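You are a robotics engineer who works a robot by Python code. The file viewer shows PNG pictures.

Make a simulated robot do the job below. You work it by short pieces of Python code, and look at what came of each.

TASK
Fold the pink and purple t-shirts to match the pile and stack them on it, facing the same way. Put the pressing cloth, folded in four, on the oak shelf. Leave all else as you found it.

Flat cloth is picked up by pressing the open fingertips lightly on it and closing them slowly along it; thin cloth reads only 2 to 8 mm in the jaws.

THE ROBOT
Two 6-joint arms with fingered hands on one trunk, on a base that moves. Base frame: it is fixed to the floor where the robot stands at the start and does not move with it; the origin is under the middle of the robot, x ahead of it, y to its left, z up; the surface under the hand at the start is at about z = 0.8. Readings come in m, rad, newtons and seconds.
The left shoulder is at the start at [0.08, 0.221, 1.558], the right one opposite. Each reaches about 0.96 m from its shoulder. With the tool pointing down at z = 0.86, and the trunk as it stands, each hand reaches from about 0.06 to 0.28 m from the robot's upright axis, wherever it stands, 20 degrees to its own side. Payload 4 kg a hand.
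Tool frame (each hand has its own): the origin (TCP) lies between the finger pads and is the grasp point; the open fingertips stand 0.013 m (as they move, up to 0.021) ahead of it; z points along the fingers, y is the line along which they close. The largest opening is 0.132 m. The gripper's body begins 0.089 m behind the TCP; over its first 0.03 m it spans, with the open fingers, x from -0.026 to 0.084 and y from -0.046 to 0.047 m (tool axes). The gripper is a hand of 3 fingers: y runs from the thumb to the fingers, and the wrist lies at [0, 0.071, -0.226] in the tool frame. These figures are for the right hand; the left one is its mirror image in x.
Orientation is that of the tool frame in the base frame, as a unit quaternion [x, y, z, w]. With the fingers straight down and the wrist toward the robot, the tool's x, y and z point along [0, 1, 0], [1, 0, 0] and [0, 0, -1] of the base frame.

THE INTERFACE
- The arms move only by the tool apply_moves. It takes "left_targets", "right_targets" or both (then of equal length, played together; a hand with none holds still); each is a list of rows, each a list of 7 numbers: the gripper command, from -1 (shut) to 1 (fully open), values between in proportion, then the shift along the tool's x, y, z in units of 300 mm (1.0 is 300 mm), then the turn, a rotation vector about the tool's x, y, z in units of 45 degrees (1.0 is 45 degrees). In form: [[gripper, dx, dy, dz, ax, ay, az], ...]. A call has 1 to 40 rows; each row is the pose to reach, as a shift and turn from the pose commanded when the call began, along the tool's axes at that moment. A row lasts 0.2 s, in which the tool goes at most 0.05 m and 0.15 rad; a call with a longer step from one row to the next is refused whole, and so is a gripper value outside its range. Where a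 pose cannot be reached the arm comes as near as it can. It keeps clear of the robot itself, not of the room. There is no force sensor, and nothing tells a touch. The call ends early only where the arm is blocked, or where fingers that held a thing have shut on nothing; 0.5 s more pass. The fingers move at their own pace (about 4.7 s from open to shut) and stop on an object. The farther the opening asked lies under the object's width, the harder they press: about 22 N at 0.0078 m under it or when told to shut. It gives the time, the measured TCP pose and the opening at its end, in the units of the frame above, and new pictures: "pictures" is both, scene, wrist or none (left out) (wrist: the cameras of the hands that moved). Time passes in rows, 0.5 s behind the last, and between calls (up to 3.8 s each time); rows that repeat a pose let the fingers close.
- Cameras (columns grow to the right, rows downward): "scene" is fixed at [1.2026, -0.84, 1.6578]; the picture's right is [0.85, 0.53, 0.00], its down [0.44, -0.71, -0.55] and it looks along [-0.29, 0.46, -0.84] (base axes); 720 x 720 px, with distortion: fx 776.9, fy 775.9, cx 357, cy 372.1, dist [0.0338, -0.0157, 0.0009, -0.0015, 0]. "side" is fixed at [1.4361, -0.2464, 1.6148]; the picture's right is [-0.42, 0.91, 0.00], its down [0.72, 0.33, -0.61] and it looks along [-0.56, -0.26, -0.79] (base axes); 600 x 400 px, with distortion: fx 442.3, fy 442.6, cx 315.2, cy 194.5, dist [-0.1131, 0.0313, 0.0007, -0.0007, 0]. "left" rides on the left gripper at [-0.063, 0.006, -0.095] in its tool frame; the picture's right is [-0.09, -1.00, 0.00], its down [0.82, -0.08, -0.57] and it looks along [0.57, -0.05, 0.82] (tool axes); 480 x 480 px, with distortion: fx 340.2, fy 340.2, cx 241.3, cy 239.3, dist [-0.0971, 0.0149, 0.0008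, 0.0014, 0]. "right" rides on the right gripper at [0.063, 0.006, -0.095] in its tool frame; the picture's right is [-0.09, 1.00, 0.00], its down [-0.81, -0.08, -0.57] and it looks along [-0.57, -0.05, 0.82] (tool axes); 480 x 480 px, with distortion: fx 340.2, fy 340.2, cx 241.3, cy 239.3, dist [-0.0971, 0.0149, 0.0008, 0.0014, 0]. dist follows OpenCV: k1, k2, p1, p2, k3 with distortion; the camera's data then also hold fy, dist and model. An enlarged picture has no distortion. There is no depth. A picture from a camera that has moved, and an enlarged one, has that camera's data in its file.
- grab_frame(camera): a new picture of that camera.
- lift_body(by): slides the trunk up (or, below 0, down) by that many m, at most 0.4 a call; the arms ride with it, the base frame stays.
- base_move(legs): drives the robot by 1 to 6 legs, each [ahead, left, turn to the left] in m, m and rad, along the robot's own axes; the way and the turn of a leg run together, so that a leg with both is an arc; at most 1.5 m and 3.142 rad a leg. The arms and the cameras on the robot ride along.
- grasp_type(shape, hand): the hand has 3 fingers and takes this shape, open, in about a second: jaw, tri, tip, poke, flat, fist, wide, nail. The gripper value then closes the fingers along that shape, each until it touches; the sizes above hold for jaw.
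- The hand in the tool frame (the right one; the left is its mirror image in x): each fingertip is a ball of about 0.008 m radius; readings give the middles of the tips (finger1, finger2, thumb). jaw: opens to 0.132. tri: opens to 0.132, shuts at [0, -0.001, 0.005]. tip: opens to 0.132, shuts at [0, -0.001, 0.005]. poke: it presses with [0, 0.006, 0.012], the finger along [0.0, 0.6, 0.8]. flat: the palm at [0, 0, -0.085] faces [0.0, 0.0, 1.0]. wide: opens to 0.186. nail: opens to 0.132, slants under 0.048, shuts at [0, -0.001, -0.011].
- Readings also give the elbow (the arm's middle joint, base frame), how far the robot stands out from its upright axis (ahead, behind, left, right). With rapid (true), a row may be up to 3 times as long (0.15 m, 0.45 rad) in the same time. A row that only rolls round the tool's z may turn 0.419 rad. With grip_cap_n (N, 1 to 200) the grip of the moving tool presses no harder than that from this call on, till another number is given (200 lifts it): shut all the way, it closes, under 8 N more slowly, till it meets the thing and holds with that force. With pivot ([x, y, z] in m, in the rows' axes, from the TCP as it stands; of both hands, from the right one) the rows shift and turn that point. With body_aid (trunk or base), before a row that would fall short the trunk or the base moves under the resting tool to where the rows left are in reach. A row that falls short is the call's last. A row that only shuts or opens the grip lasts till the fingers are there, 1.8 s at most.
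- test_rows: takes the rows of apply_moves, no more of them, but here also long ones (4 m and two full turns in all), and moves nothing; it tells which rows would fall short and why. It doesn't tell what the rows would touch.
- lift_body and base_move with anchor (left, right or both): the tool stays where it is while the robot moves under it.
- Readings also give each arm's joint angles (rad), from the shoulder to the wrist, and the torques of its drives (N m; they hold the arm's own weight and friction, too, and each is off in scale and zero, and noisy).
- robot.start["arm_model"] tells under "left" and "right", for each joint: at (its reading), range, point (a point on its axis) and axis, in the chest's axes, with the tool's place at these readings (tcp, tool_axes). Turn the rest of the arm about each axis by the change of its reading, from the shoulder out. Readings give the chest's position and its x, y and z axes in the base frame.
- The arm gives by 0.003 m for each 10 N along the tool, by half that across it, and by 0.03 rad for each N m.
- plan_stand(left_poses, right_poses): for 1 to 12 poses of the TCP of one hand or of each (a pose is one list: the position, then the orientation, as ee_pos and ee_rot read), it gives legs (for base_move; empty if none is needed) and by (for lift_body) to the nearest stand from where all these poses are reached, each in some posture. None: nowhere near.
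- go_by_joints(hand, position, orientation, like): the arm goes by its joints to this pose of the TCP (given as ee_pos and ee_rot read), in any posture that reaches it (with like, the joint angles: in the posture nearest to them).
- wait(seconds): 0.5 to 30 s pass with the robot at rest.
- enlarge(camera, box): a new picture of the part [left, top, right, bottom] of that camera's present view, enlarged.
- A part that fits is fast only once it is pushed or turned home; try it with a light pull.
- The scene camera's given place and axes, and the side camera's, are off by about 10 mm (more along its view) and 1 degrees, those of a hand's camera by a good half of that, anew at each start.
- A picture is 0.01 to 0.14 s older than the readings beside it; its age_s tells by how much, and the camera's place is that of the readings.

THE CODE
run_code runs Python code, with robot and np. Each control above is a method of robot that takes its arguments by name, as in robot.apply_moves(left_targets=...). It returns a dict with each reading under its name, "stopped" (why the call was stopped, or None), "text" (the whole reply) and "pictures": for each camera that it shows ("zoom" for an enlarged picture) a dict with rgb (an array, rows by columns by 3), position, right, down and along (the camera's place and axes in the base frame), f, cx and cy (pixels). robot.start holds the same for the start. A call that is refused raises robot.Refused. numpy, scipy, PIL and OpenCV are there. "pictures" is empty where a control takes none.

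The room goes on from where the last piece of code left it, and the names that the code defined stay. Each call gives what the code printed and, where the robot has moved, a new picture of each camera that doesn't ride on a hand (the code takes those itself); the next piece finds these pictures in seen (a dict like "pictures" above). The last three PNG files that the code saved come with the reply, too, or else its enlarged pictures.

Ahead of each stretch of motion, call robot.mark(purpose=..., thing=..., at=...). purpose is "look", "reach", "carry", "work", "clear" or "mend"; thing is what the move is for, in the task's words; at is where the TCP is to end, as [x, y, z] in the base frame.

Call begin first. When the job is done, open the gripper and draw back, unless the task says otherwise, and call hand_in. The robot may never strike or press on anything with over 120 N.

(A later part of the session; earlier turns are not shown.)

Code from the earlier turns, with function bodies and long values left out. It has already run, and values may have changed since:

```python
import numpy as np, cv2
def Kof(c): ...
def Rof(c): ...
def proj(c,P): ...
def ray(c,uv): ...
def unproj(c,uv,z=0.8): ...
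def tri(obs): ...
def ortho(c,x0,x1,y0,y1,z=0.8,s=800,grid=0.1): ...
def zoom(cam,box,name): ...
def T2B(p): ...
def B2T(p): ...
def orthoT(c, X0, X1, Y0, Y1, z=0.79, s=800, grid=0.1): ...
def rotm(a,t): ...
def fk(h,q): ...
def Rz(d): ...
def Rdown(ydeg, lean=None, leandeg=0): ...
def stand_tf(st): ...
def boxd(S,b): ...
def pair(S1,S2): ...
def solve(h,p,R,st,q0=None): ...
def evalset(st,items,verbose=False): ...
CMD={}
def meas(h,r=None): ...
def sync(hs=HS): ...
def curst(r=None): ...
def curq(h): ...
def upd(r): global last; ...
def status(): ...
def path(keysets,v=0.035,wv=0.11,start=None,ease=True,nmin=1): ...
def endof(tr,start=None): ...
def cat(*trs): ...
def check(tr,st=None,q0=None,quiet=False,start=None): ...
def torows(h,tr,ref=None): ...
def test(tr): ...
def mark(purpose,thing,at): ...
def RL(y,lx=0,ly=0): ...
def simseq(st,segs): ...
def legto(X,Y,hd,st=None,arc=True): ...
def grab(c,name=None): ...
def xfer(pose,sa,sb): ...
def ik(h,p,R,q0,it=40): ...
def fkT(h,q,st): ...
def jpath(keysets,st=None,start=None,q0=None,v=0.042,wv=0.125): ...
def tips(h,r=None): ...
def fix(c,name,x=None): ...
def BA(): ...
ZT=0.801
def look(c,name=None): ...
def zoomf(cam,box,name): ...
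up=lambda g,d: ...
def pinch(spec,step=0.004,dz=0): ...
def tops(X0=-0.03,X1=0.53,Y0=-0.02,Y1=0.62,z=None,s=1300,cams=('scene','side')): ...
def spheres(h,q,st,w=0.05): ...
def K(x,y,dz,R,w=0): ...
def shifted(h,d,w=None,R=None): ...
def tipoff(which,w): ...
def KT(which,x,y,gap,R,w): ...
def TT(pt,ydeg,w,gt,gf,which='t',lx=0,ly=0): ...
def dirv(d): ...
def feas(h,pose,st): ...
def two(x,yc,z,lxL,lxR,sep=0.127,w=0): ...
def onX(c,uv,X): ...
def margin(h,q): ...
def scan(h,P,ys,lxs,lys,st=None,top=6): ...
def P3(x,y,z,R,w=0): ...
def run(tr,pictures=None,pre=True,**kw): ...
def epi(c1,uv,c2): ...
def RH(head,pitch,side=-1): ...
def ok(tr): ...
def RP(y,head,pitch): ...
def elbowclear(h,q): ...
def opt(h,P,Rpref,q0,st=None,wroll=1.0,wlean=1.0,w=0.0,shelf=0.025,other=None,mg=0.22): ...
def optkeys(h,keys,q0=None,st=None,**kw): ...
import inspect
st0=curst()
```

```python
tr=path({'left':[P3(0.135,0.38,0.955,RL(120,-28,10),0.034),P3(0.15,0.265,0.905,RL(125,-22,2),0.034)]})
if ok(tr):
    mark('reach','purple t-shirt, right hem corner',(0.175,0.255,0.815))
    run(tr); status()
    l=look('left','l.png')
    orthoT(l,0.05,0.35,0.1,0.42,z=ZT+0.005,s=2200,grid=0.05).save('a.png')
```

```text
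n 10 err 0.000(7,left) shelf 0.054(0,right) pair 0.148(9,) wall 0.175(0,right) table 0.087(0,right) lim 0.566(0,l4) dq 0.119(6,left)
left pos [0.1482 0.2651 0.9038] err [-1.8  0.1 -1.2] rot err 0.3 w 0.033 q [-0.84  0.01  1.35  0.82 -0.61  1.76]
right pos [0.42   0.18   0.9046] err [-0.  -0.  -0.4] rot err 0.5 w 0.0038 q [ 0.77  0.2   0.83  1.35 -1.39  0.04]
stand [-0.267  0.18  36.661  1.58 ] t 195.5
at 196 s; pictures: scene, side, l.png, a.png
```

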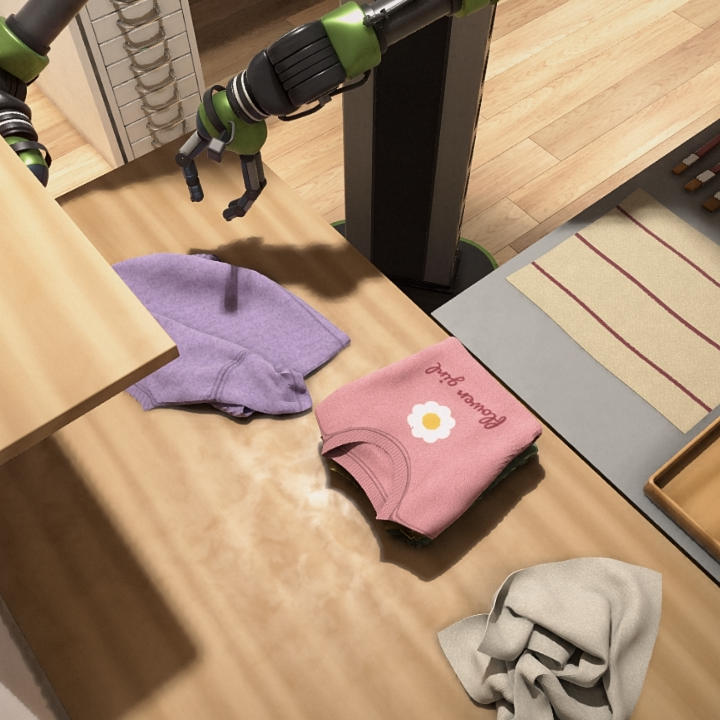

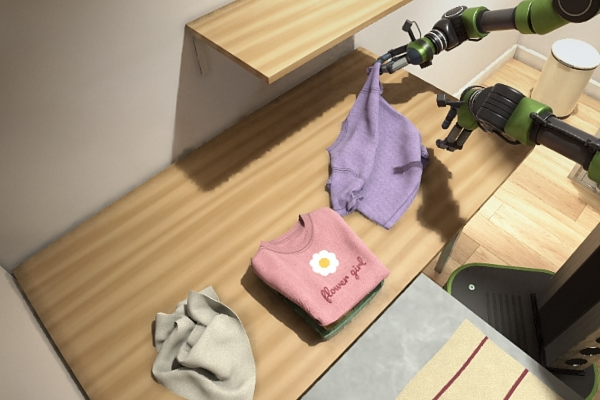

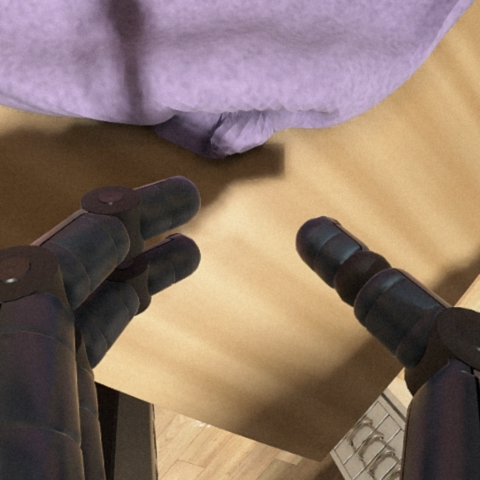

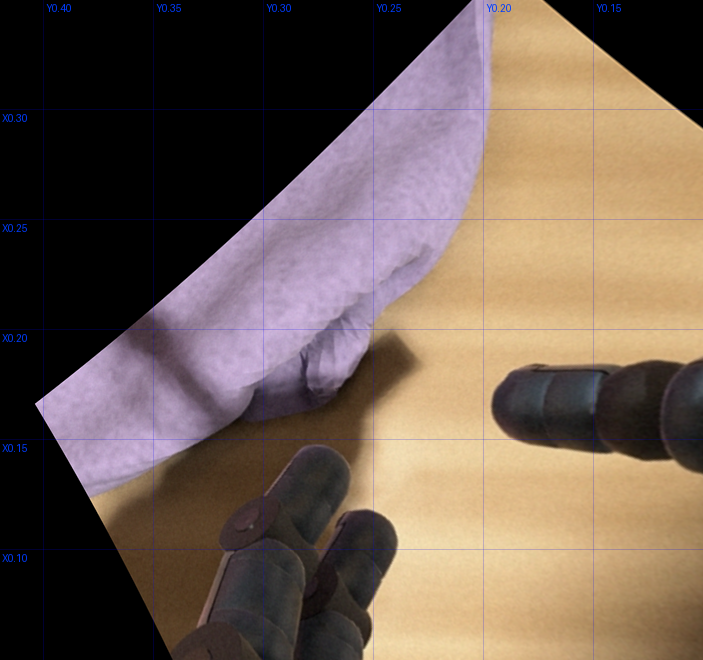

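```python
za=zoomf('left',[120,70,360,190],'z1.png')
zb=zoomf('scene',[150,220,280,300],'z2.png')
zc=zoomf('side',[380,120,460,200],'z3.png')
```

```text
at 196 s; pictures: z1.png, z2.png, z3.png
```

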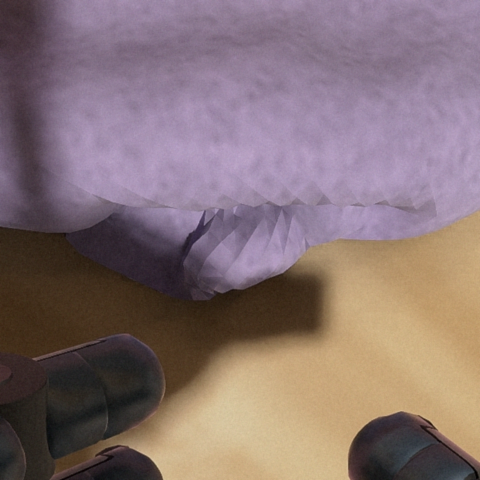

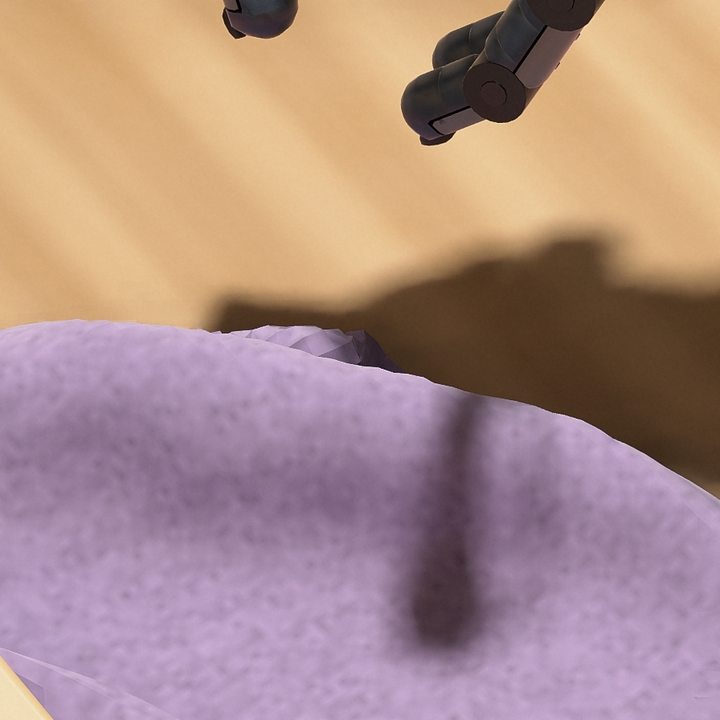

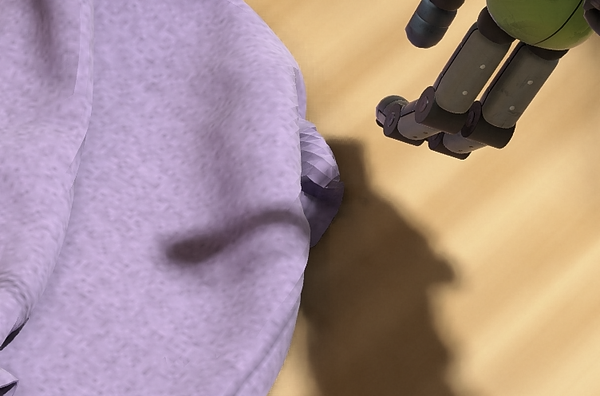

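```python
g=TT((0.177,0.273),130,0.042,0.003,0.003,'m',lx=-12,ly=-8)
print(g[0],g[1][:,2])
pre=(g[0]-g[1][:,2]*0.035,g[1],g[2])
tr=path({'left':[pre,g]},v=0.025)
if ok(tr):
    run(tr)
    l=look('left','l0.png')
    run(pinch({'left':0}),grip_cap_n=14); status()
    look('left','l.png'); zoomf('side',[360,100,480,220],'z3.png')
```

```text
[0.1763 0.2721 0.8178] [ 0.1475  0.2094 -0.9666]
n 7 err 0.000(5,left) shelf 0.054(0,right) pair 0.132(4,) wall 0.175(0,right) table 0.026(6,left) lim 0.598(6,l2) dq 0.163(4,left)
left pos [0.174  0.2724 0.8165] err [-2.3  0.3 -1.3] rot err 0.6 w 0.0053 q [-0.92  0.37  0.67  0.43 -0.44  2.11]
right pos [0.42   0.18   0.9045] err [-0.  -0.  -0.5] rot err 0.5 w 0.0038 q [ 0.77  0.19  0.84  1.35 -1.39  0.04]
stand [-0.267  0.18  36.661  1.58 ] t 201.1
at 201 s; pictures: scene, side, l0.png, l.png, z3.png
```

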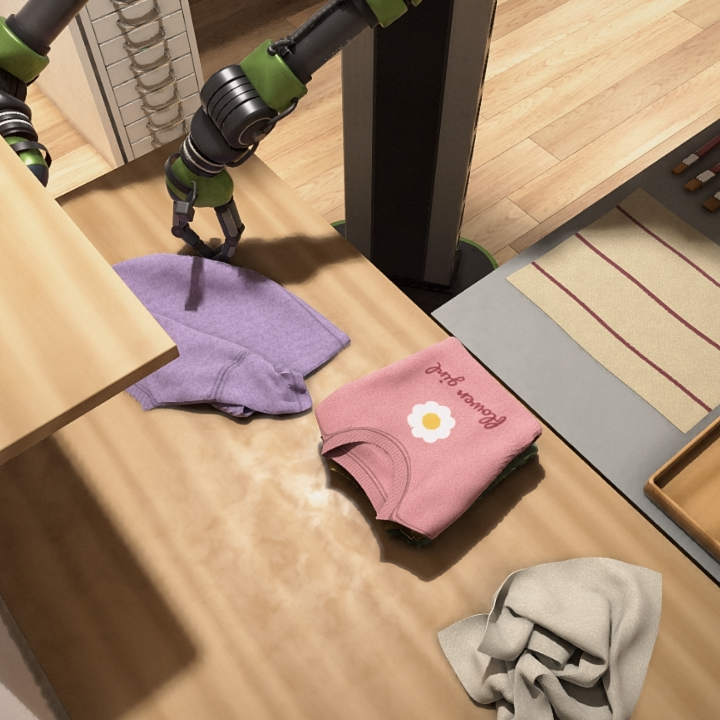

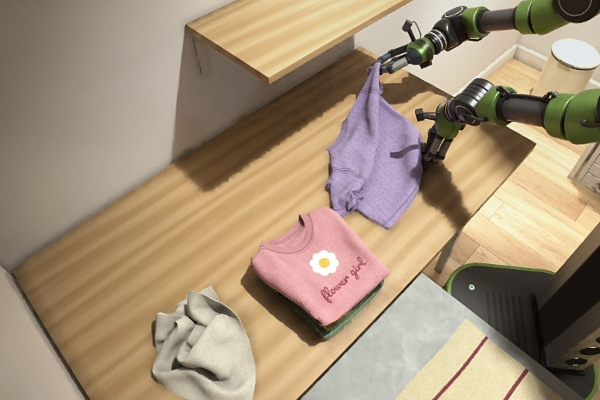

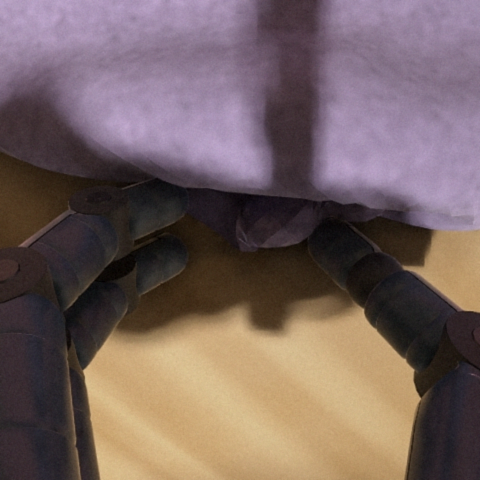

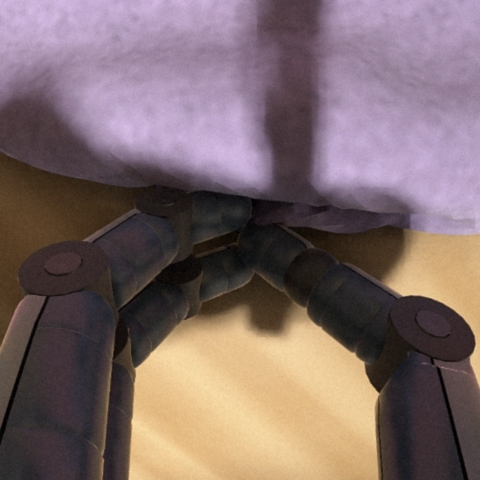

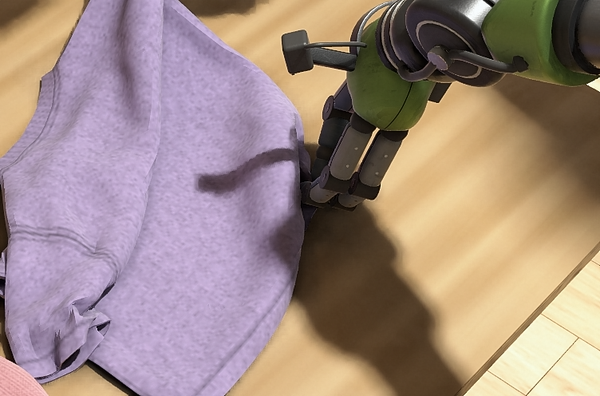

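```python
R=CMD['left'][1]
tr=path({'left':[P3(0.15,0.245,0.835,R),P3(0.10,0.215,0.90,RL(112,-14,4))]},v=0.022)
if ok(tr):
    mark('work','purple t-shirt, right hem corner',(0.10,0.215,0.90))
    run(tr); status()
    look('left','l.png'); zoomf('side',[300,40,500,240],'z2.png'); zoomf('scene',[80,160,380,460],'z1.png')
```

```text
n 8 err 0.000(3,left) shelf 0.053(0,right) pair 0.136(0,) wall 0.175(0,right) table 0.029(0,left) lim 0.634(0,l2) dq 0.159(3,left)
left pos [0.0983 0.2156 0.8986] err [-1.7  0.6 -1.4] rot err 0.4 w 0.0021 q [-0.94  0.01  1.38  0.75 -0.81  1.81]
right pos [0.4199 0.18   0.9045] err [-0.1 -0.  -0.5] rot err 0.5 w 0.0038 q [ 0.77  0.2   0.83  1.35 -1.39  0.04]
stand [-0.267  0.18  36.661  1.58 ] t 203.2
at 203 s; pictures: scene, side, l.png, z2.png, z1.png
```

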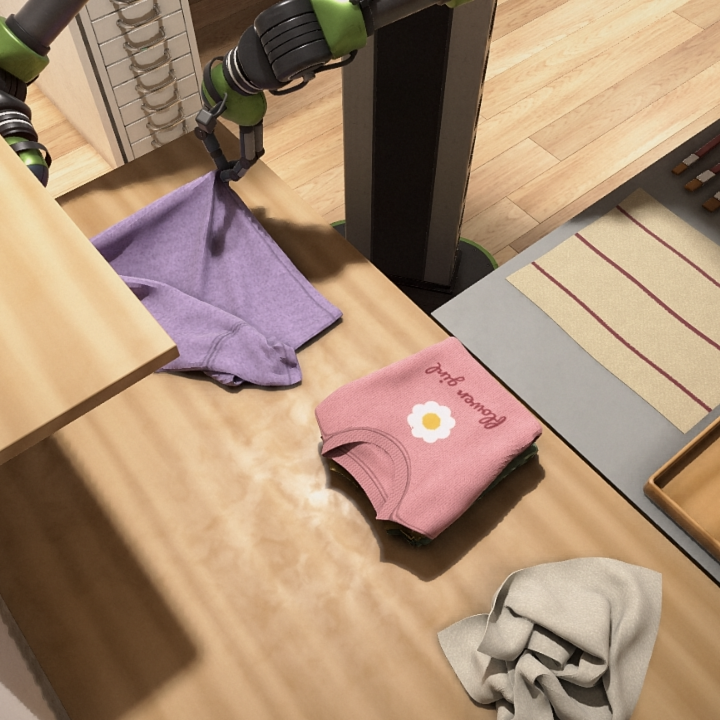

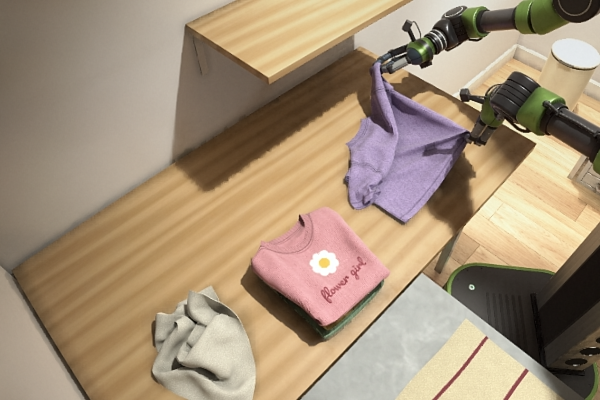

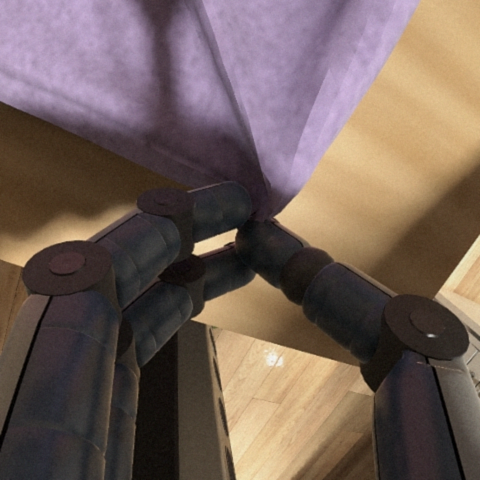

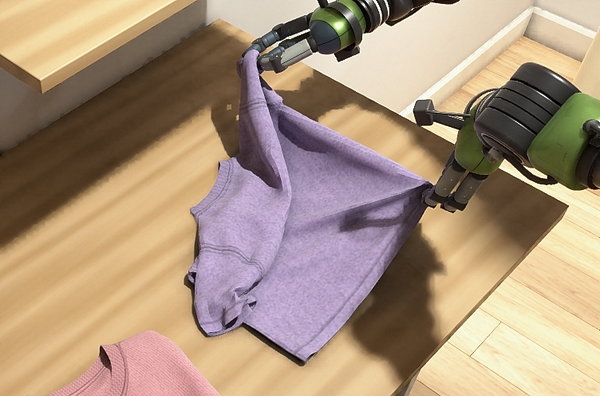

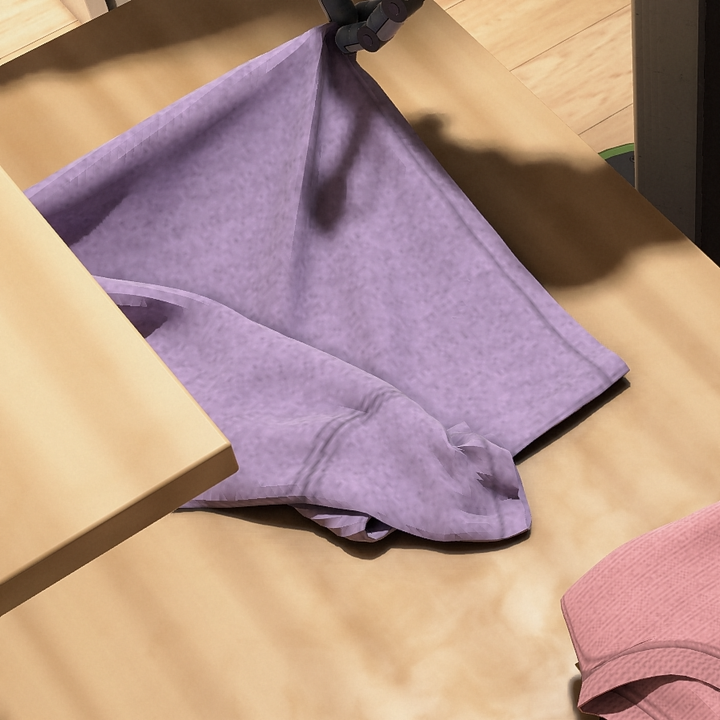

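```python
look('right','r.png')
tops(0.0,0.62,0.0,0.62,ZT+0.005,1200)
```

```text
at 203 s; pictures: r.png, a.png, b.png
```

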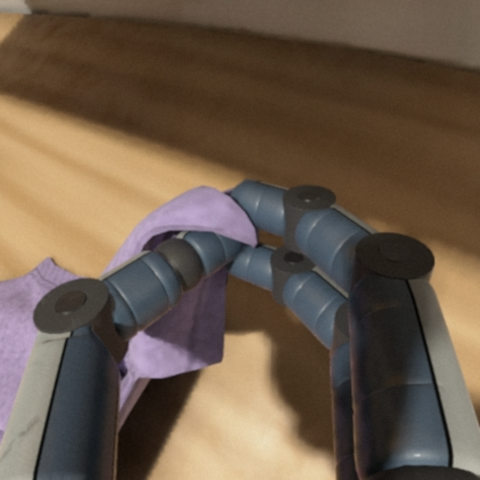

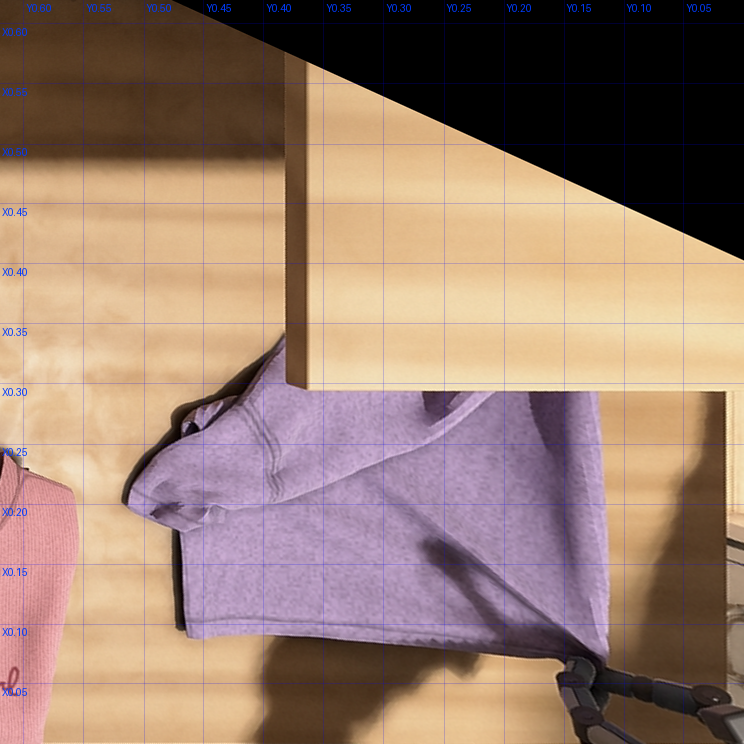

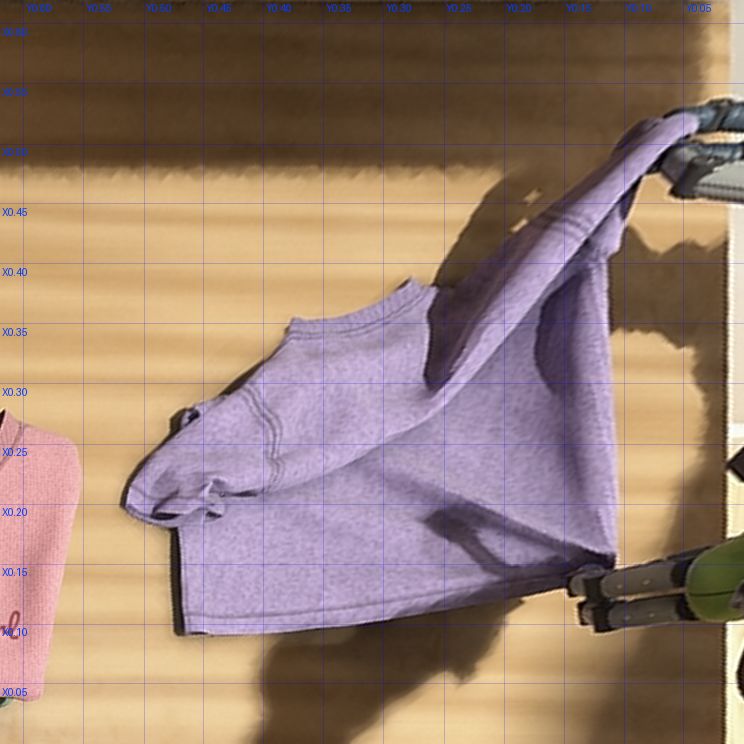

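```python
kR=optkeys('right',[P3(0.425,0.20,0.97,RP(-68,32,22)),P3(0.40,0.25,1.05,RP(-70,25,14))],shelf=0.018)
kL=[P3(0.075,0.225,0.925,RL(108,-18,6)),P3(0.045,0.25,0.965,RL(104,-22,8))]
tr=path({'left':kL,'right':kR},v=0.025)
if ok(tr):
    mark('work','purple t-shirt, right side edge',(0.40,0.25,1.05))
    run(tr); status()
    look('left','l.png'); zoomf('side',[290,0,520,240],'z2.png'); zoomf('scene',[30,60,400,430],'z1.png')
```

```text
right dev [4, 5] q [ 0.47 -0.17  1.5   1.63 -0.92 -0.07]
n 9 err 0.000(0,left) shelf -0.009(5,right) pair 0.113(8,) wall 0.180(1,right) table 0.091(0,right) lim 0.615(0,r4) dq 0.123(4,right)
at 203 s; pictures: scene, side
```

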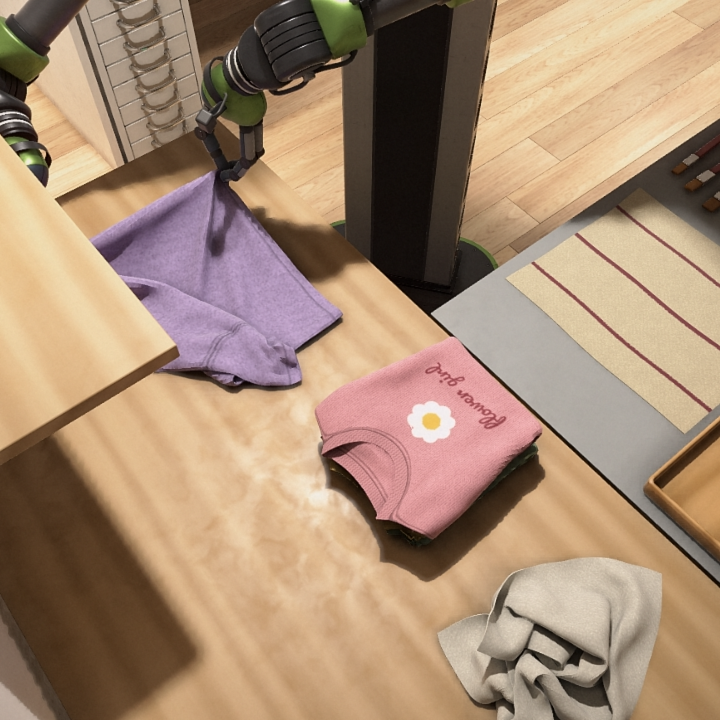

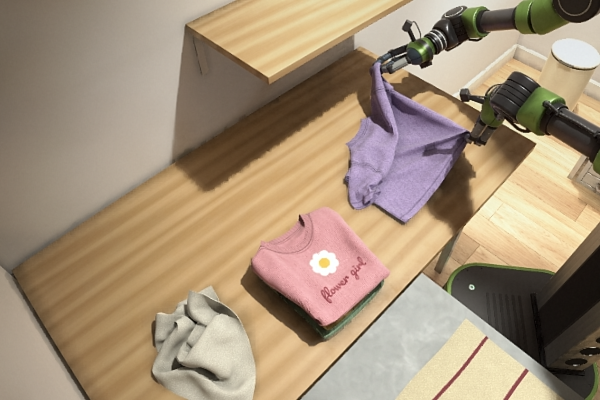

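```python
kR=optkeys('right',[P3(0.41,0.20,0.96,RP(-70,28,22)),P3(0.395,0.225,1.01,RP(-72,22,16)),P3(0.39,0.25,1.055,RP(-72,20,12))],shelf=0.022)
kL=[P3(0.07,0.225,0.92,RL(108,-18,6)),P3(0.045,0.235,0.945,RL(106,-20,7)),P3(0.035,0.25,0.97,RL(104,-22,8))]
tr=path({'left':kL,'right':kR},v=0.025)
if ok(tr):
    mark('work','purple t-shirt, right side edge',(0.39,0.25,1.055))
    run(tr); status()
    look('left','l.png'); zoomf('side',[290,0,520,240],'z2.png'); zoomf('scene',[30,60,400,430],'z1.png')
```

```text
right dev [0, 4, 3] q [ 0.44 -0.21  1.54  1.67 -0.86 -0.07]
n 9 err 0.000(0,right) shelf 0.016(4,right) pair 0.104(5,) wall 0.182(0,right) table 0.091(0,right) lim 0.625(0,r4) dq 0.141(2,right)
left pos [0.0333 0.2508 0.9695] err [-1.7  0.8 -0.5] rot err 0.4 w 0.0004 q [-0.84 -0.27  1.81  0.85 -0.98  1.6 ]
right pos [0.3885 0.2504 1.0547] err [-1.5  0.4 -0.3] rot err 0.4 w 0.0038 q [ 0.44 -0.21  1.55  1.66 -0.86 -0.07]
stand [-0.267  0.18  36.661  1.58 ] t 205.6
at 206 s; pictures: scene, side, l.png, z2.png, z1.png
```

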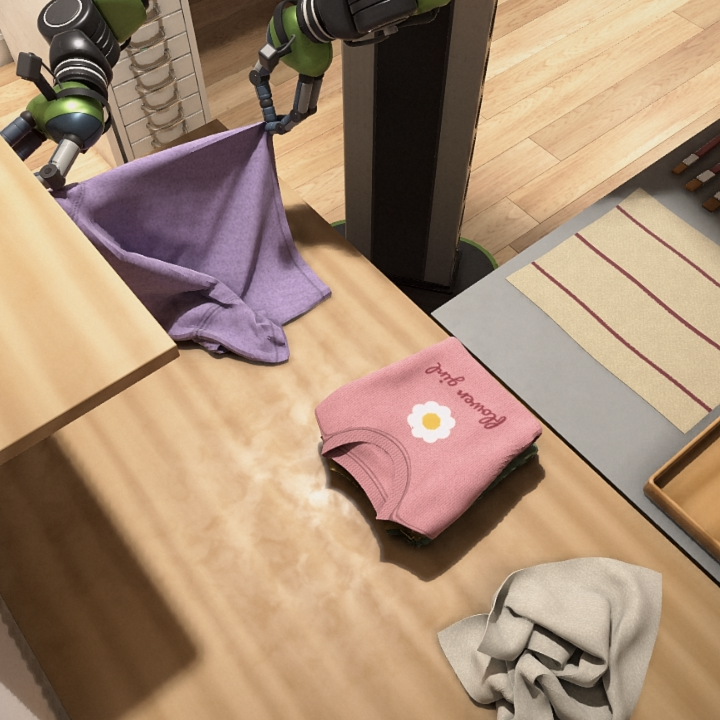

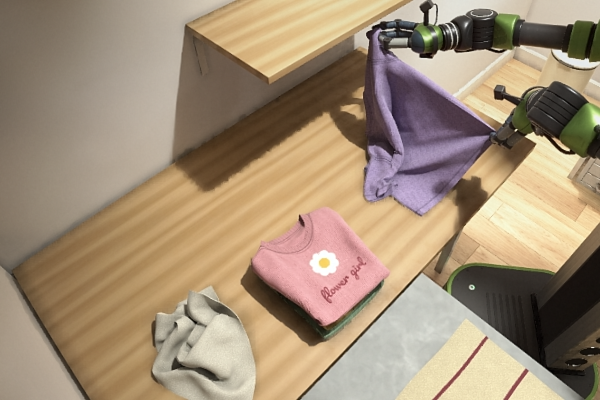

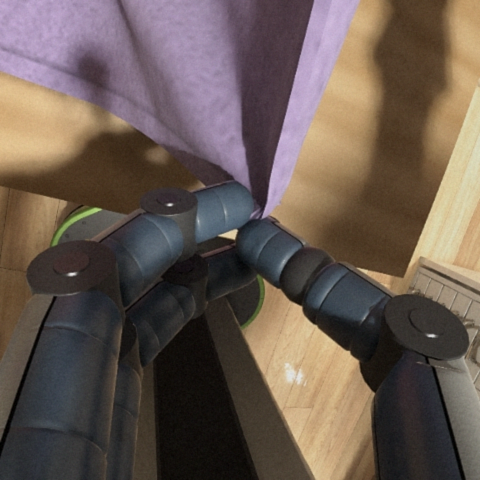

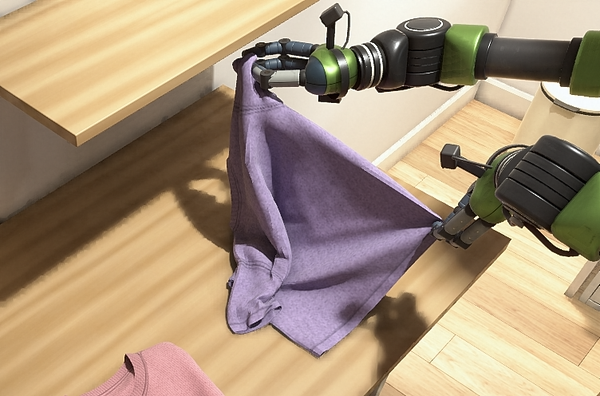

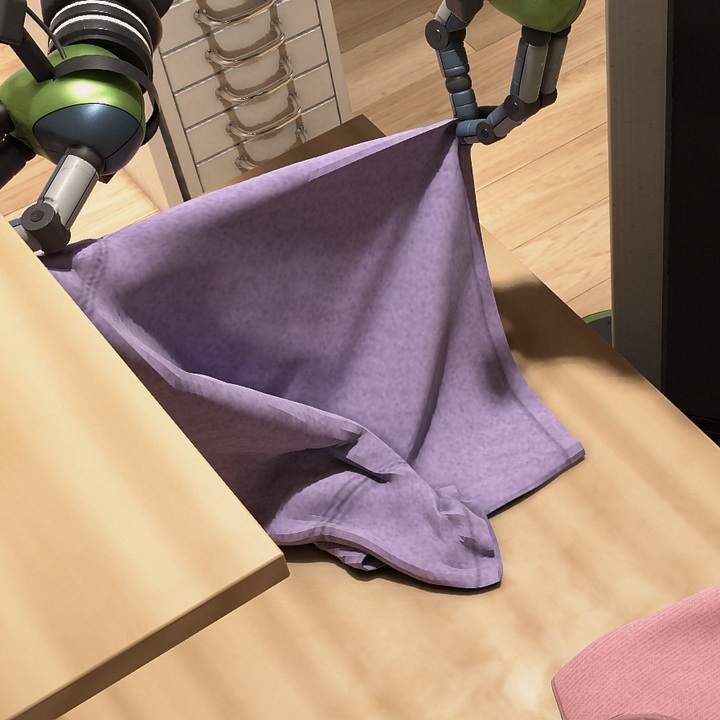

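```python
kR=optkeys('right',[P3(0.39,0.19,1.0,RP(-72,22,18)),P3(0.405,0.12,0.92,RP(-74,25,32)),P3(0.415,0.065,0.835,RP(-76,25,48))],shelf=0.022)
kL=[P3(0.042,0.215,0.935,RL(104,-20,10)),P3(0.052,0.18,0.885,RL(104,-16,14)),P3(0.062,0.145,0.828,RL(104,-12,16))]
tr=path({'left':kL,'right':kR},v=0.03)
if ok(tr):
    mark('work','purple t-shirt, right side edge',(0.415,0.065,0.835))
    run(tr); status()
    look('left','l.png'); tops(0.0,0.62,0.0,0.62,ZT+0.005,1200)
```

```text
right dev [2, 0, 0] q [ 0.95  0.28  0.63  1.16 -1.25  0.14]
n 12 err 0.000(0,left) shelf 0.021(4,right) pair 0.109(1,) wall 0.192(11,right) table 0.024(11,left) lim 0.600(11,r2) dq 0.142(10,right)
left pos [0.0589 0.1455 0.8265] err [-3.1  0.5 -1.5] rot err 0.3 w 0.0002 q [-1.02  0.1   0.99  1.27 -0.74  1.27]
right pos [0.4144 0.0646 0.836 ] err [-0.6 -0.4  1. ] rot err 0.5 w 0.0038 q [ 0.94  0.26  0.69  1.16 -1.26  0.15]
stand [-0.267  0.18  36.661  1.58 ] t 208.9
at 209 s; pictures: scene, side, l.png, a.png, b.png
```

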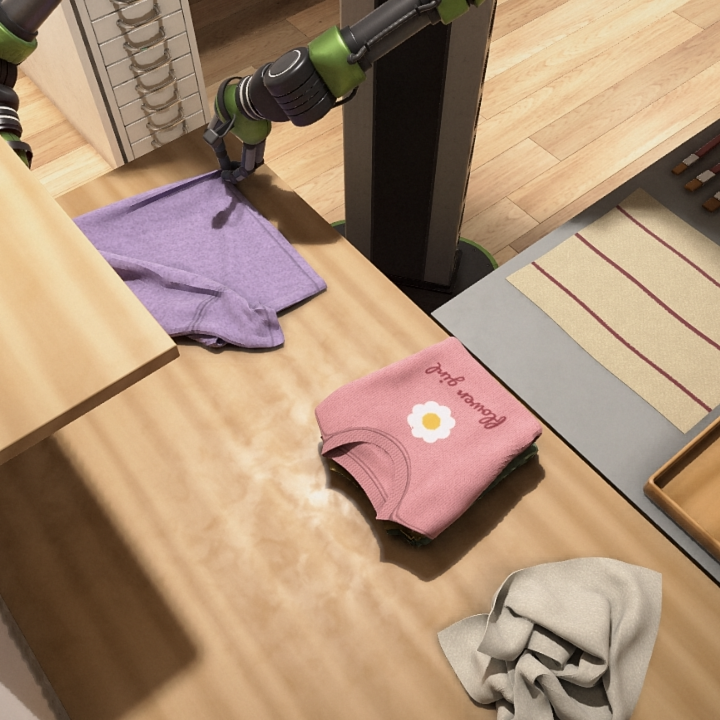

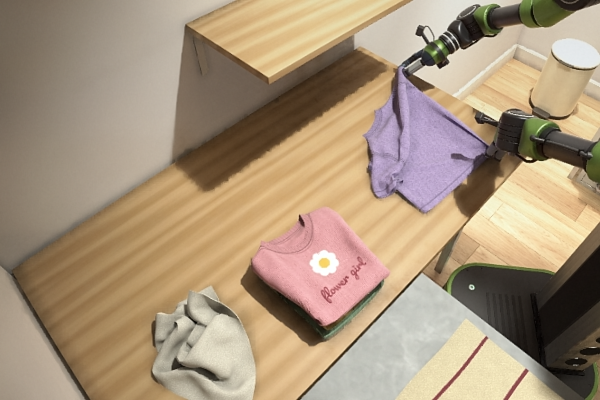

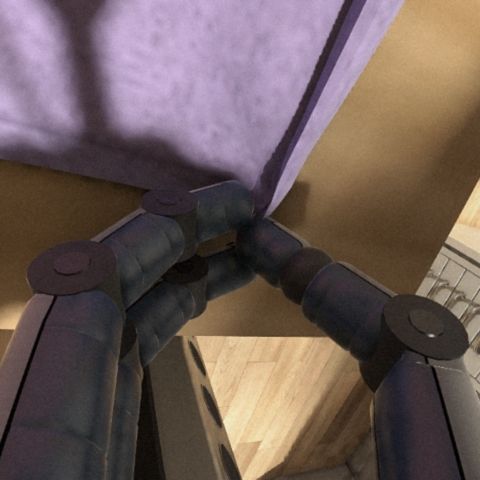

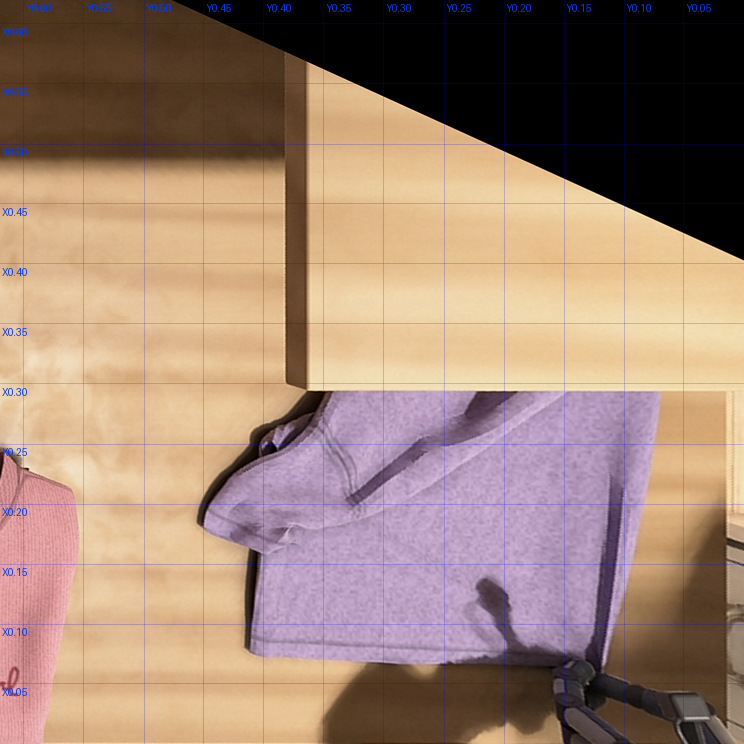

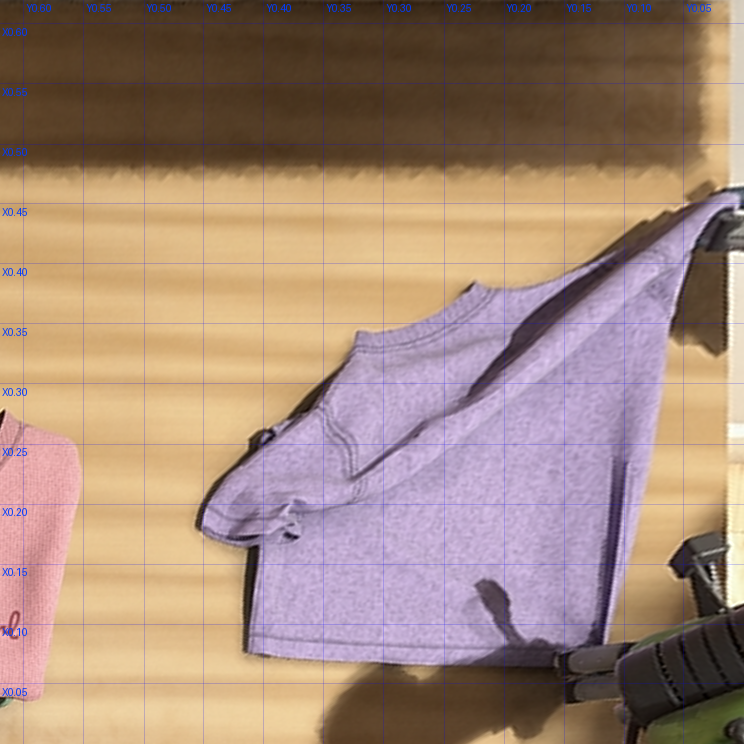

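```python
st0=curst()
for cz in (1.46,1.42,1.38,1.34):
    st=(*st0[:3],cz)
    print(cz,'L',[feas('left',p,st) for p in [P3(0.08,0.16,0.87,RL(110,-12,12)),P3(0.17,0.43,0.88,RL(165,-10,0)),P3(0.195,0.437,0.815,RL(170,-5,0)),P3(0.30,0.45,0.94,RL(165,-25,0)),P3(0.45,0.50,0.95,RL(155,-45,0)),P3(0.44,0.505,0.83,RL(155,-30,0)),P3(0.44,0.505,0.83,RL(155,-40,0)),P3(0.08,0.14,0.815,RL(100,-8,15))]])
    print(cz,'R',[feas('right',p,st) for p in [CMD['right'],P3(0.45,0.06,0.94,RP(-76,15,30)),P3(0.44,0.055,0.83,RP(-76,20,50)),P3(0.42,0.2,0.95,RP(-76,20,35)),P3(0.42,0.33,0.84,RP(-76,20,55))]])
zoomf('scene',[170,280,320,380],'z1.png'); zoomf('side',[340,60,440,220],'z2.png')
```

```text
1.46 L ['0.86/0', '0.35/5', '0.27/5', '0.52/5', '0.42/2', 'X2', 'X2', '0.87/0']
1.46 R ['0.54/4', '0.65/4', '0.59/4', '0.81/2', '1.06/4']
1.42 L ['0.80/2', '0.30/5', '0.23/5', '0.44/5', '0.72/2', 'X2', 'X2', '0.87/0']
1.42 R ['0.48/4', '0.61/4', '0.52/4', '0.69/2', '0.98/4']
1.38 L ['0.70/2', '0.27/5', '0.19/5', '0.38/5', '0.90/2', 'X2', 'X2', '0.85/4']
1.38 R ['0.42/4', '0.56/4', '0.46/4', '0.59/2', '0.90/4']
1.34 L ['0.60/2', '0.23/5', '0.16/5', '0.33/5', '1.03/2', '0.47/2', '0.56/2', '0.77/4']
1.34 R ['0.36/4', '0.51/4', '0.40/4', '0.50/2', '0.81/4']
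at 209 s; pictures: z1.png, z2.png
```

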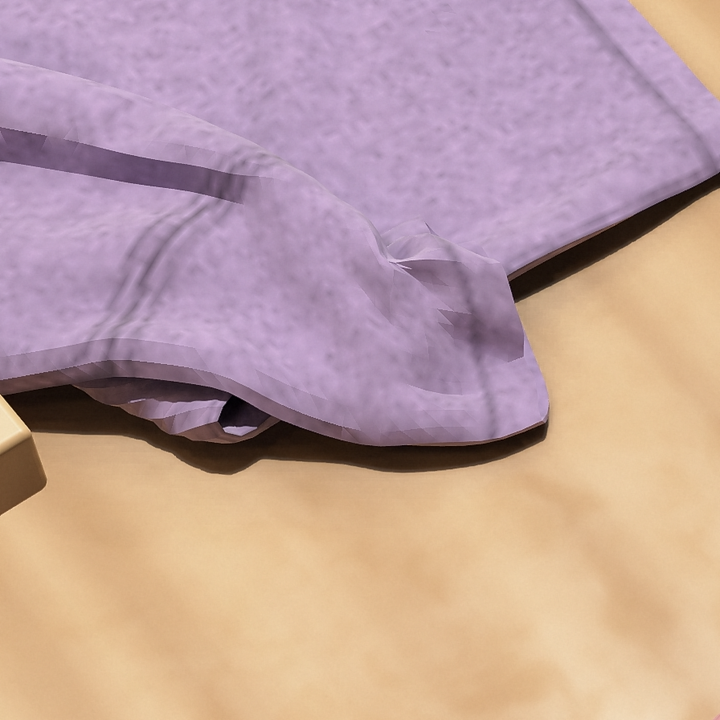

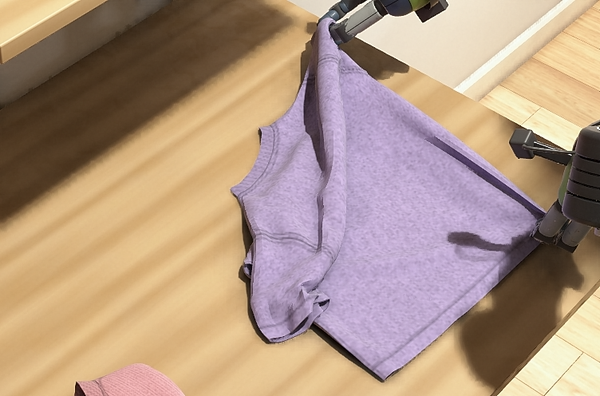

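```python
mark('reach','purple t-shirt, left sleeve cuff',(0.187,0.443,0.815))
r=upd(robot.lift_body(by=-0.22,anchor='both')); print(r['stopped']); sync(); 
CMD['left']=(CMD['left'][0],CMD['left'][1],0); CMD['right']=(CMD['right'][0],CMD['right'][1],0)
status()
p,R,_=CMD['left']
t1=path({'left':[(p+np.array([0,0,0.002]),R,0.016)]},nmin=3)
t2=path({'left':[P3(0.055,0.15,0.86,RL(108,-12,15),0.026),P3(0.11,0.30,0.90,RL(130,-14,8),0.036),P3(0.175,0.44,0.885,RL(150,-12,3),0.04)]},start=endof(t1))
tr=cat(t1,t2)
if ok(tr):
    run(tr); status()
    l=look('left','l.png'); orthoT(l,0.08,0.33,0.3,0.55,z=ZT+0.012,s=2600,grid=0.05).save('a.png')
    tops(0.0,0.55,0.0,0.55,ZT+0.005,1200,cams=('side',))[0]; import shutil; shutil.copy('a.png','b.png'); orthoT(l,0.08,0.33,0.3,0.55,z=ZT+0.012,s=2600,grid=0.05).save('a.png')
```

```text
None
left pos [0.0598 0.1456 0.8269] err [0. 0. 0.] rot err 0.0 w 0.0002 q [-1.02 -0.06  1.83  0.8  -1.11  2.02]
right pos [0.415  0.0641 0.836 ] err [0. 0. 0.] rot err 0.0 w 0.0038 q [ 0.94  0.01  1.69  1.06 -1.62  0.84]
stand [-0.267  0.18  36.661  1.362] t 212.7
n 16 err 0.000(15,left) shelf 0.074(0,right) pair 0.047(4,) wall 0.187(0,right) table 0.024(0,left) lim 0.509(8,l2) dq 0.104(4,left)
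left pos [0.175  0.4397 0.884 ] err [-0.  -0.3 -1. ] rot err 0.3 w 0.0399 q [-0.44  0.12  1.84  0.56 -1.24  2.4 ]
right pos [0.4152 0.064  0.8355] err [ 0.2 -0.2 -0.5] rot err 0.0 w 0.0038 q [ 0.95  0.01  1.69  1.06 -1.61  0.84]
stand [-0.267  0.18  36.661  1.362] t 217.3
at 217 s; pictures: scene, side, l.png, b.png, a.png
```

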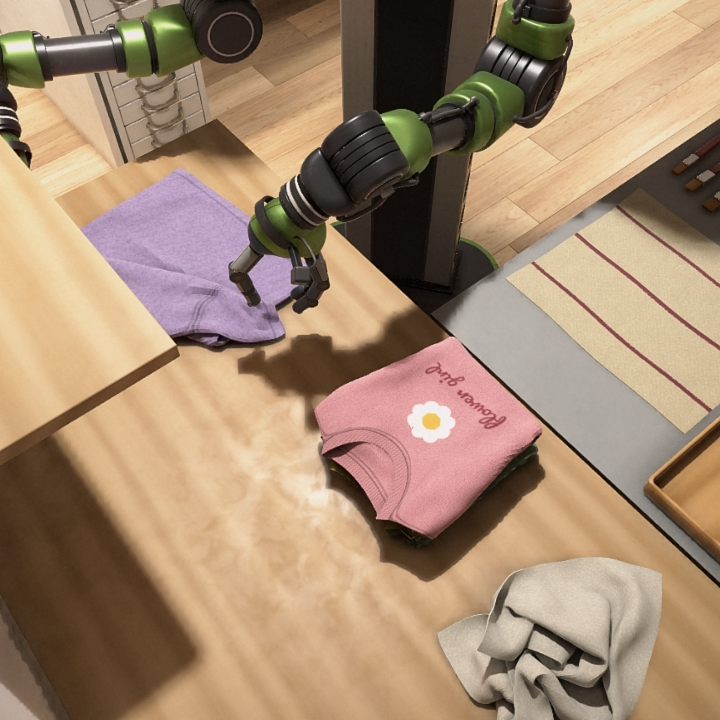

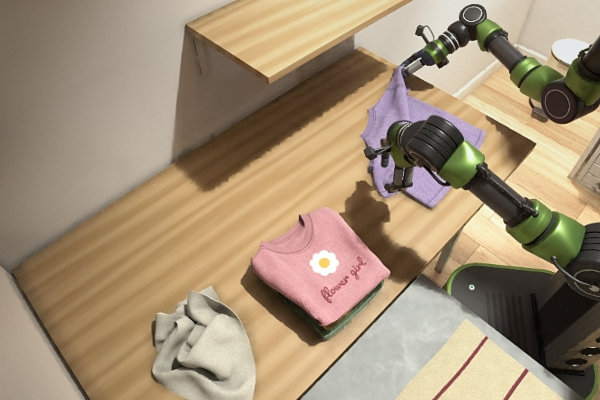

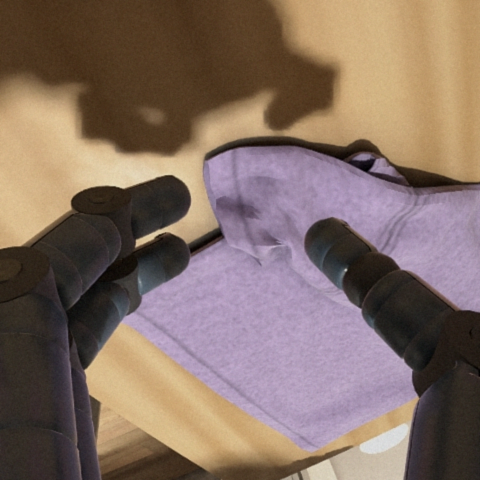

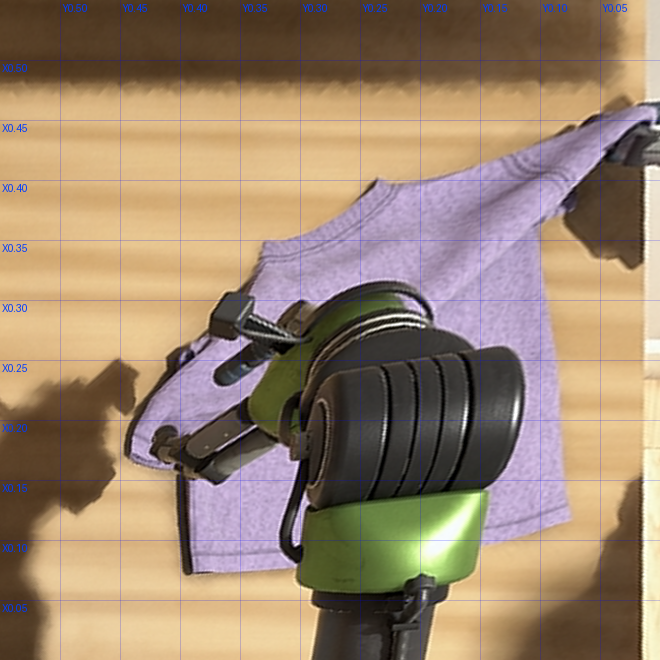

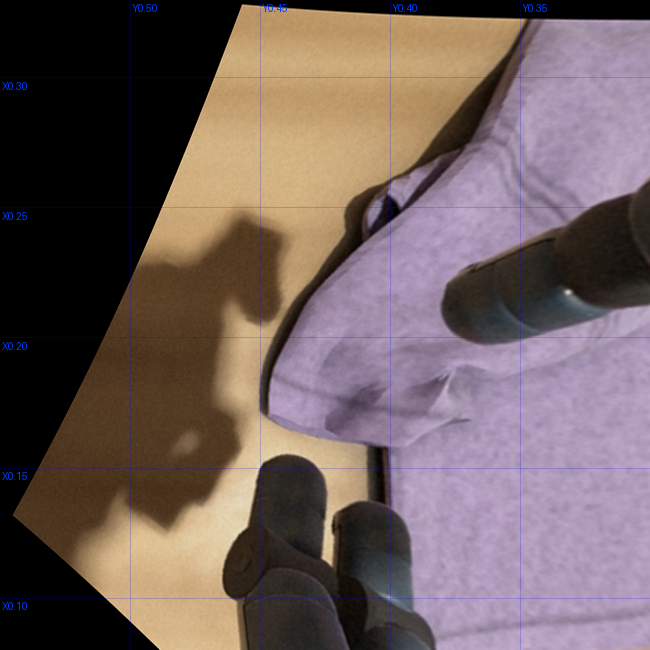

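```python
g=TT((0.208,0.420),160,0.040,0.0035,0.002,'t')
print(g[0],g[1][:,2])
tr=path({'left':[up(g,0.03),g]},v=0.025)
if ok(tr):
    run(tr)
    look('left','l0.png')
    run(pinch({'left':0.3}),grip_cap_n=16); status()
    look('left','l.png')
```

```text
[0.1817 0.4296 0.8162] [ 0.0084 -0.0031 -1.    ]
n 6 err 0.000(5,left) shelf 0.074(0,right) pair 0.275(3,) wall 0.187(0,right) table 0.029(5,left) lim 0.328(3,l5) dq 0.097(2,left)
left pos [0.1773 0.4308 0.8158] err [ 0.8 -0.6 -0.4] rot err 0.1 w 0.0086 q [-0.52  0.18  1.62  0.32 -1.17  2.65]
right pos [0.4153 0.064  0.8354] err [ 0.3 -0.1 -0.6] rot err 0.0 w 0.0038 q [ 0.94  0.01  1.69  1.06 -1.61  0.84]
stand [-0.267  0.18  36.661  1.362] t 221.9
at 222 s; pictures: scene, side, l0.png, l.png
```

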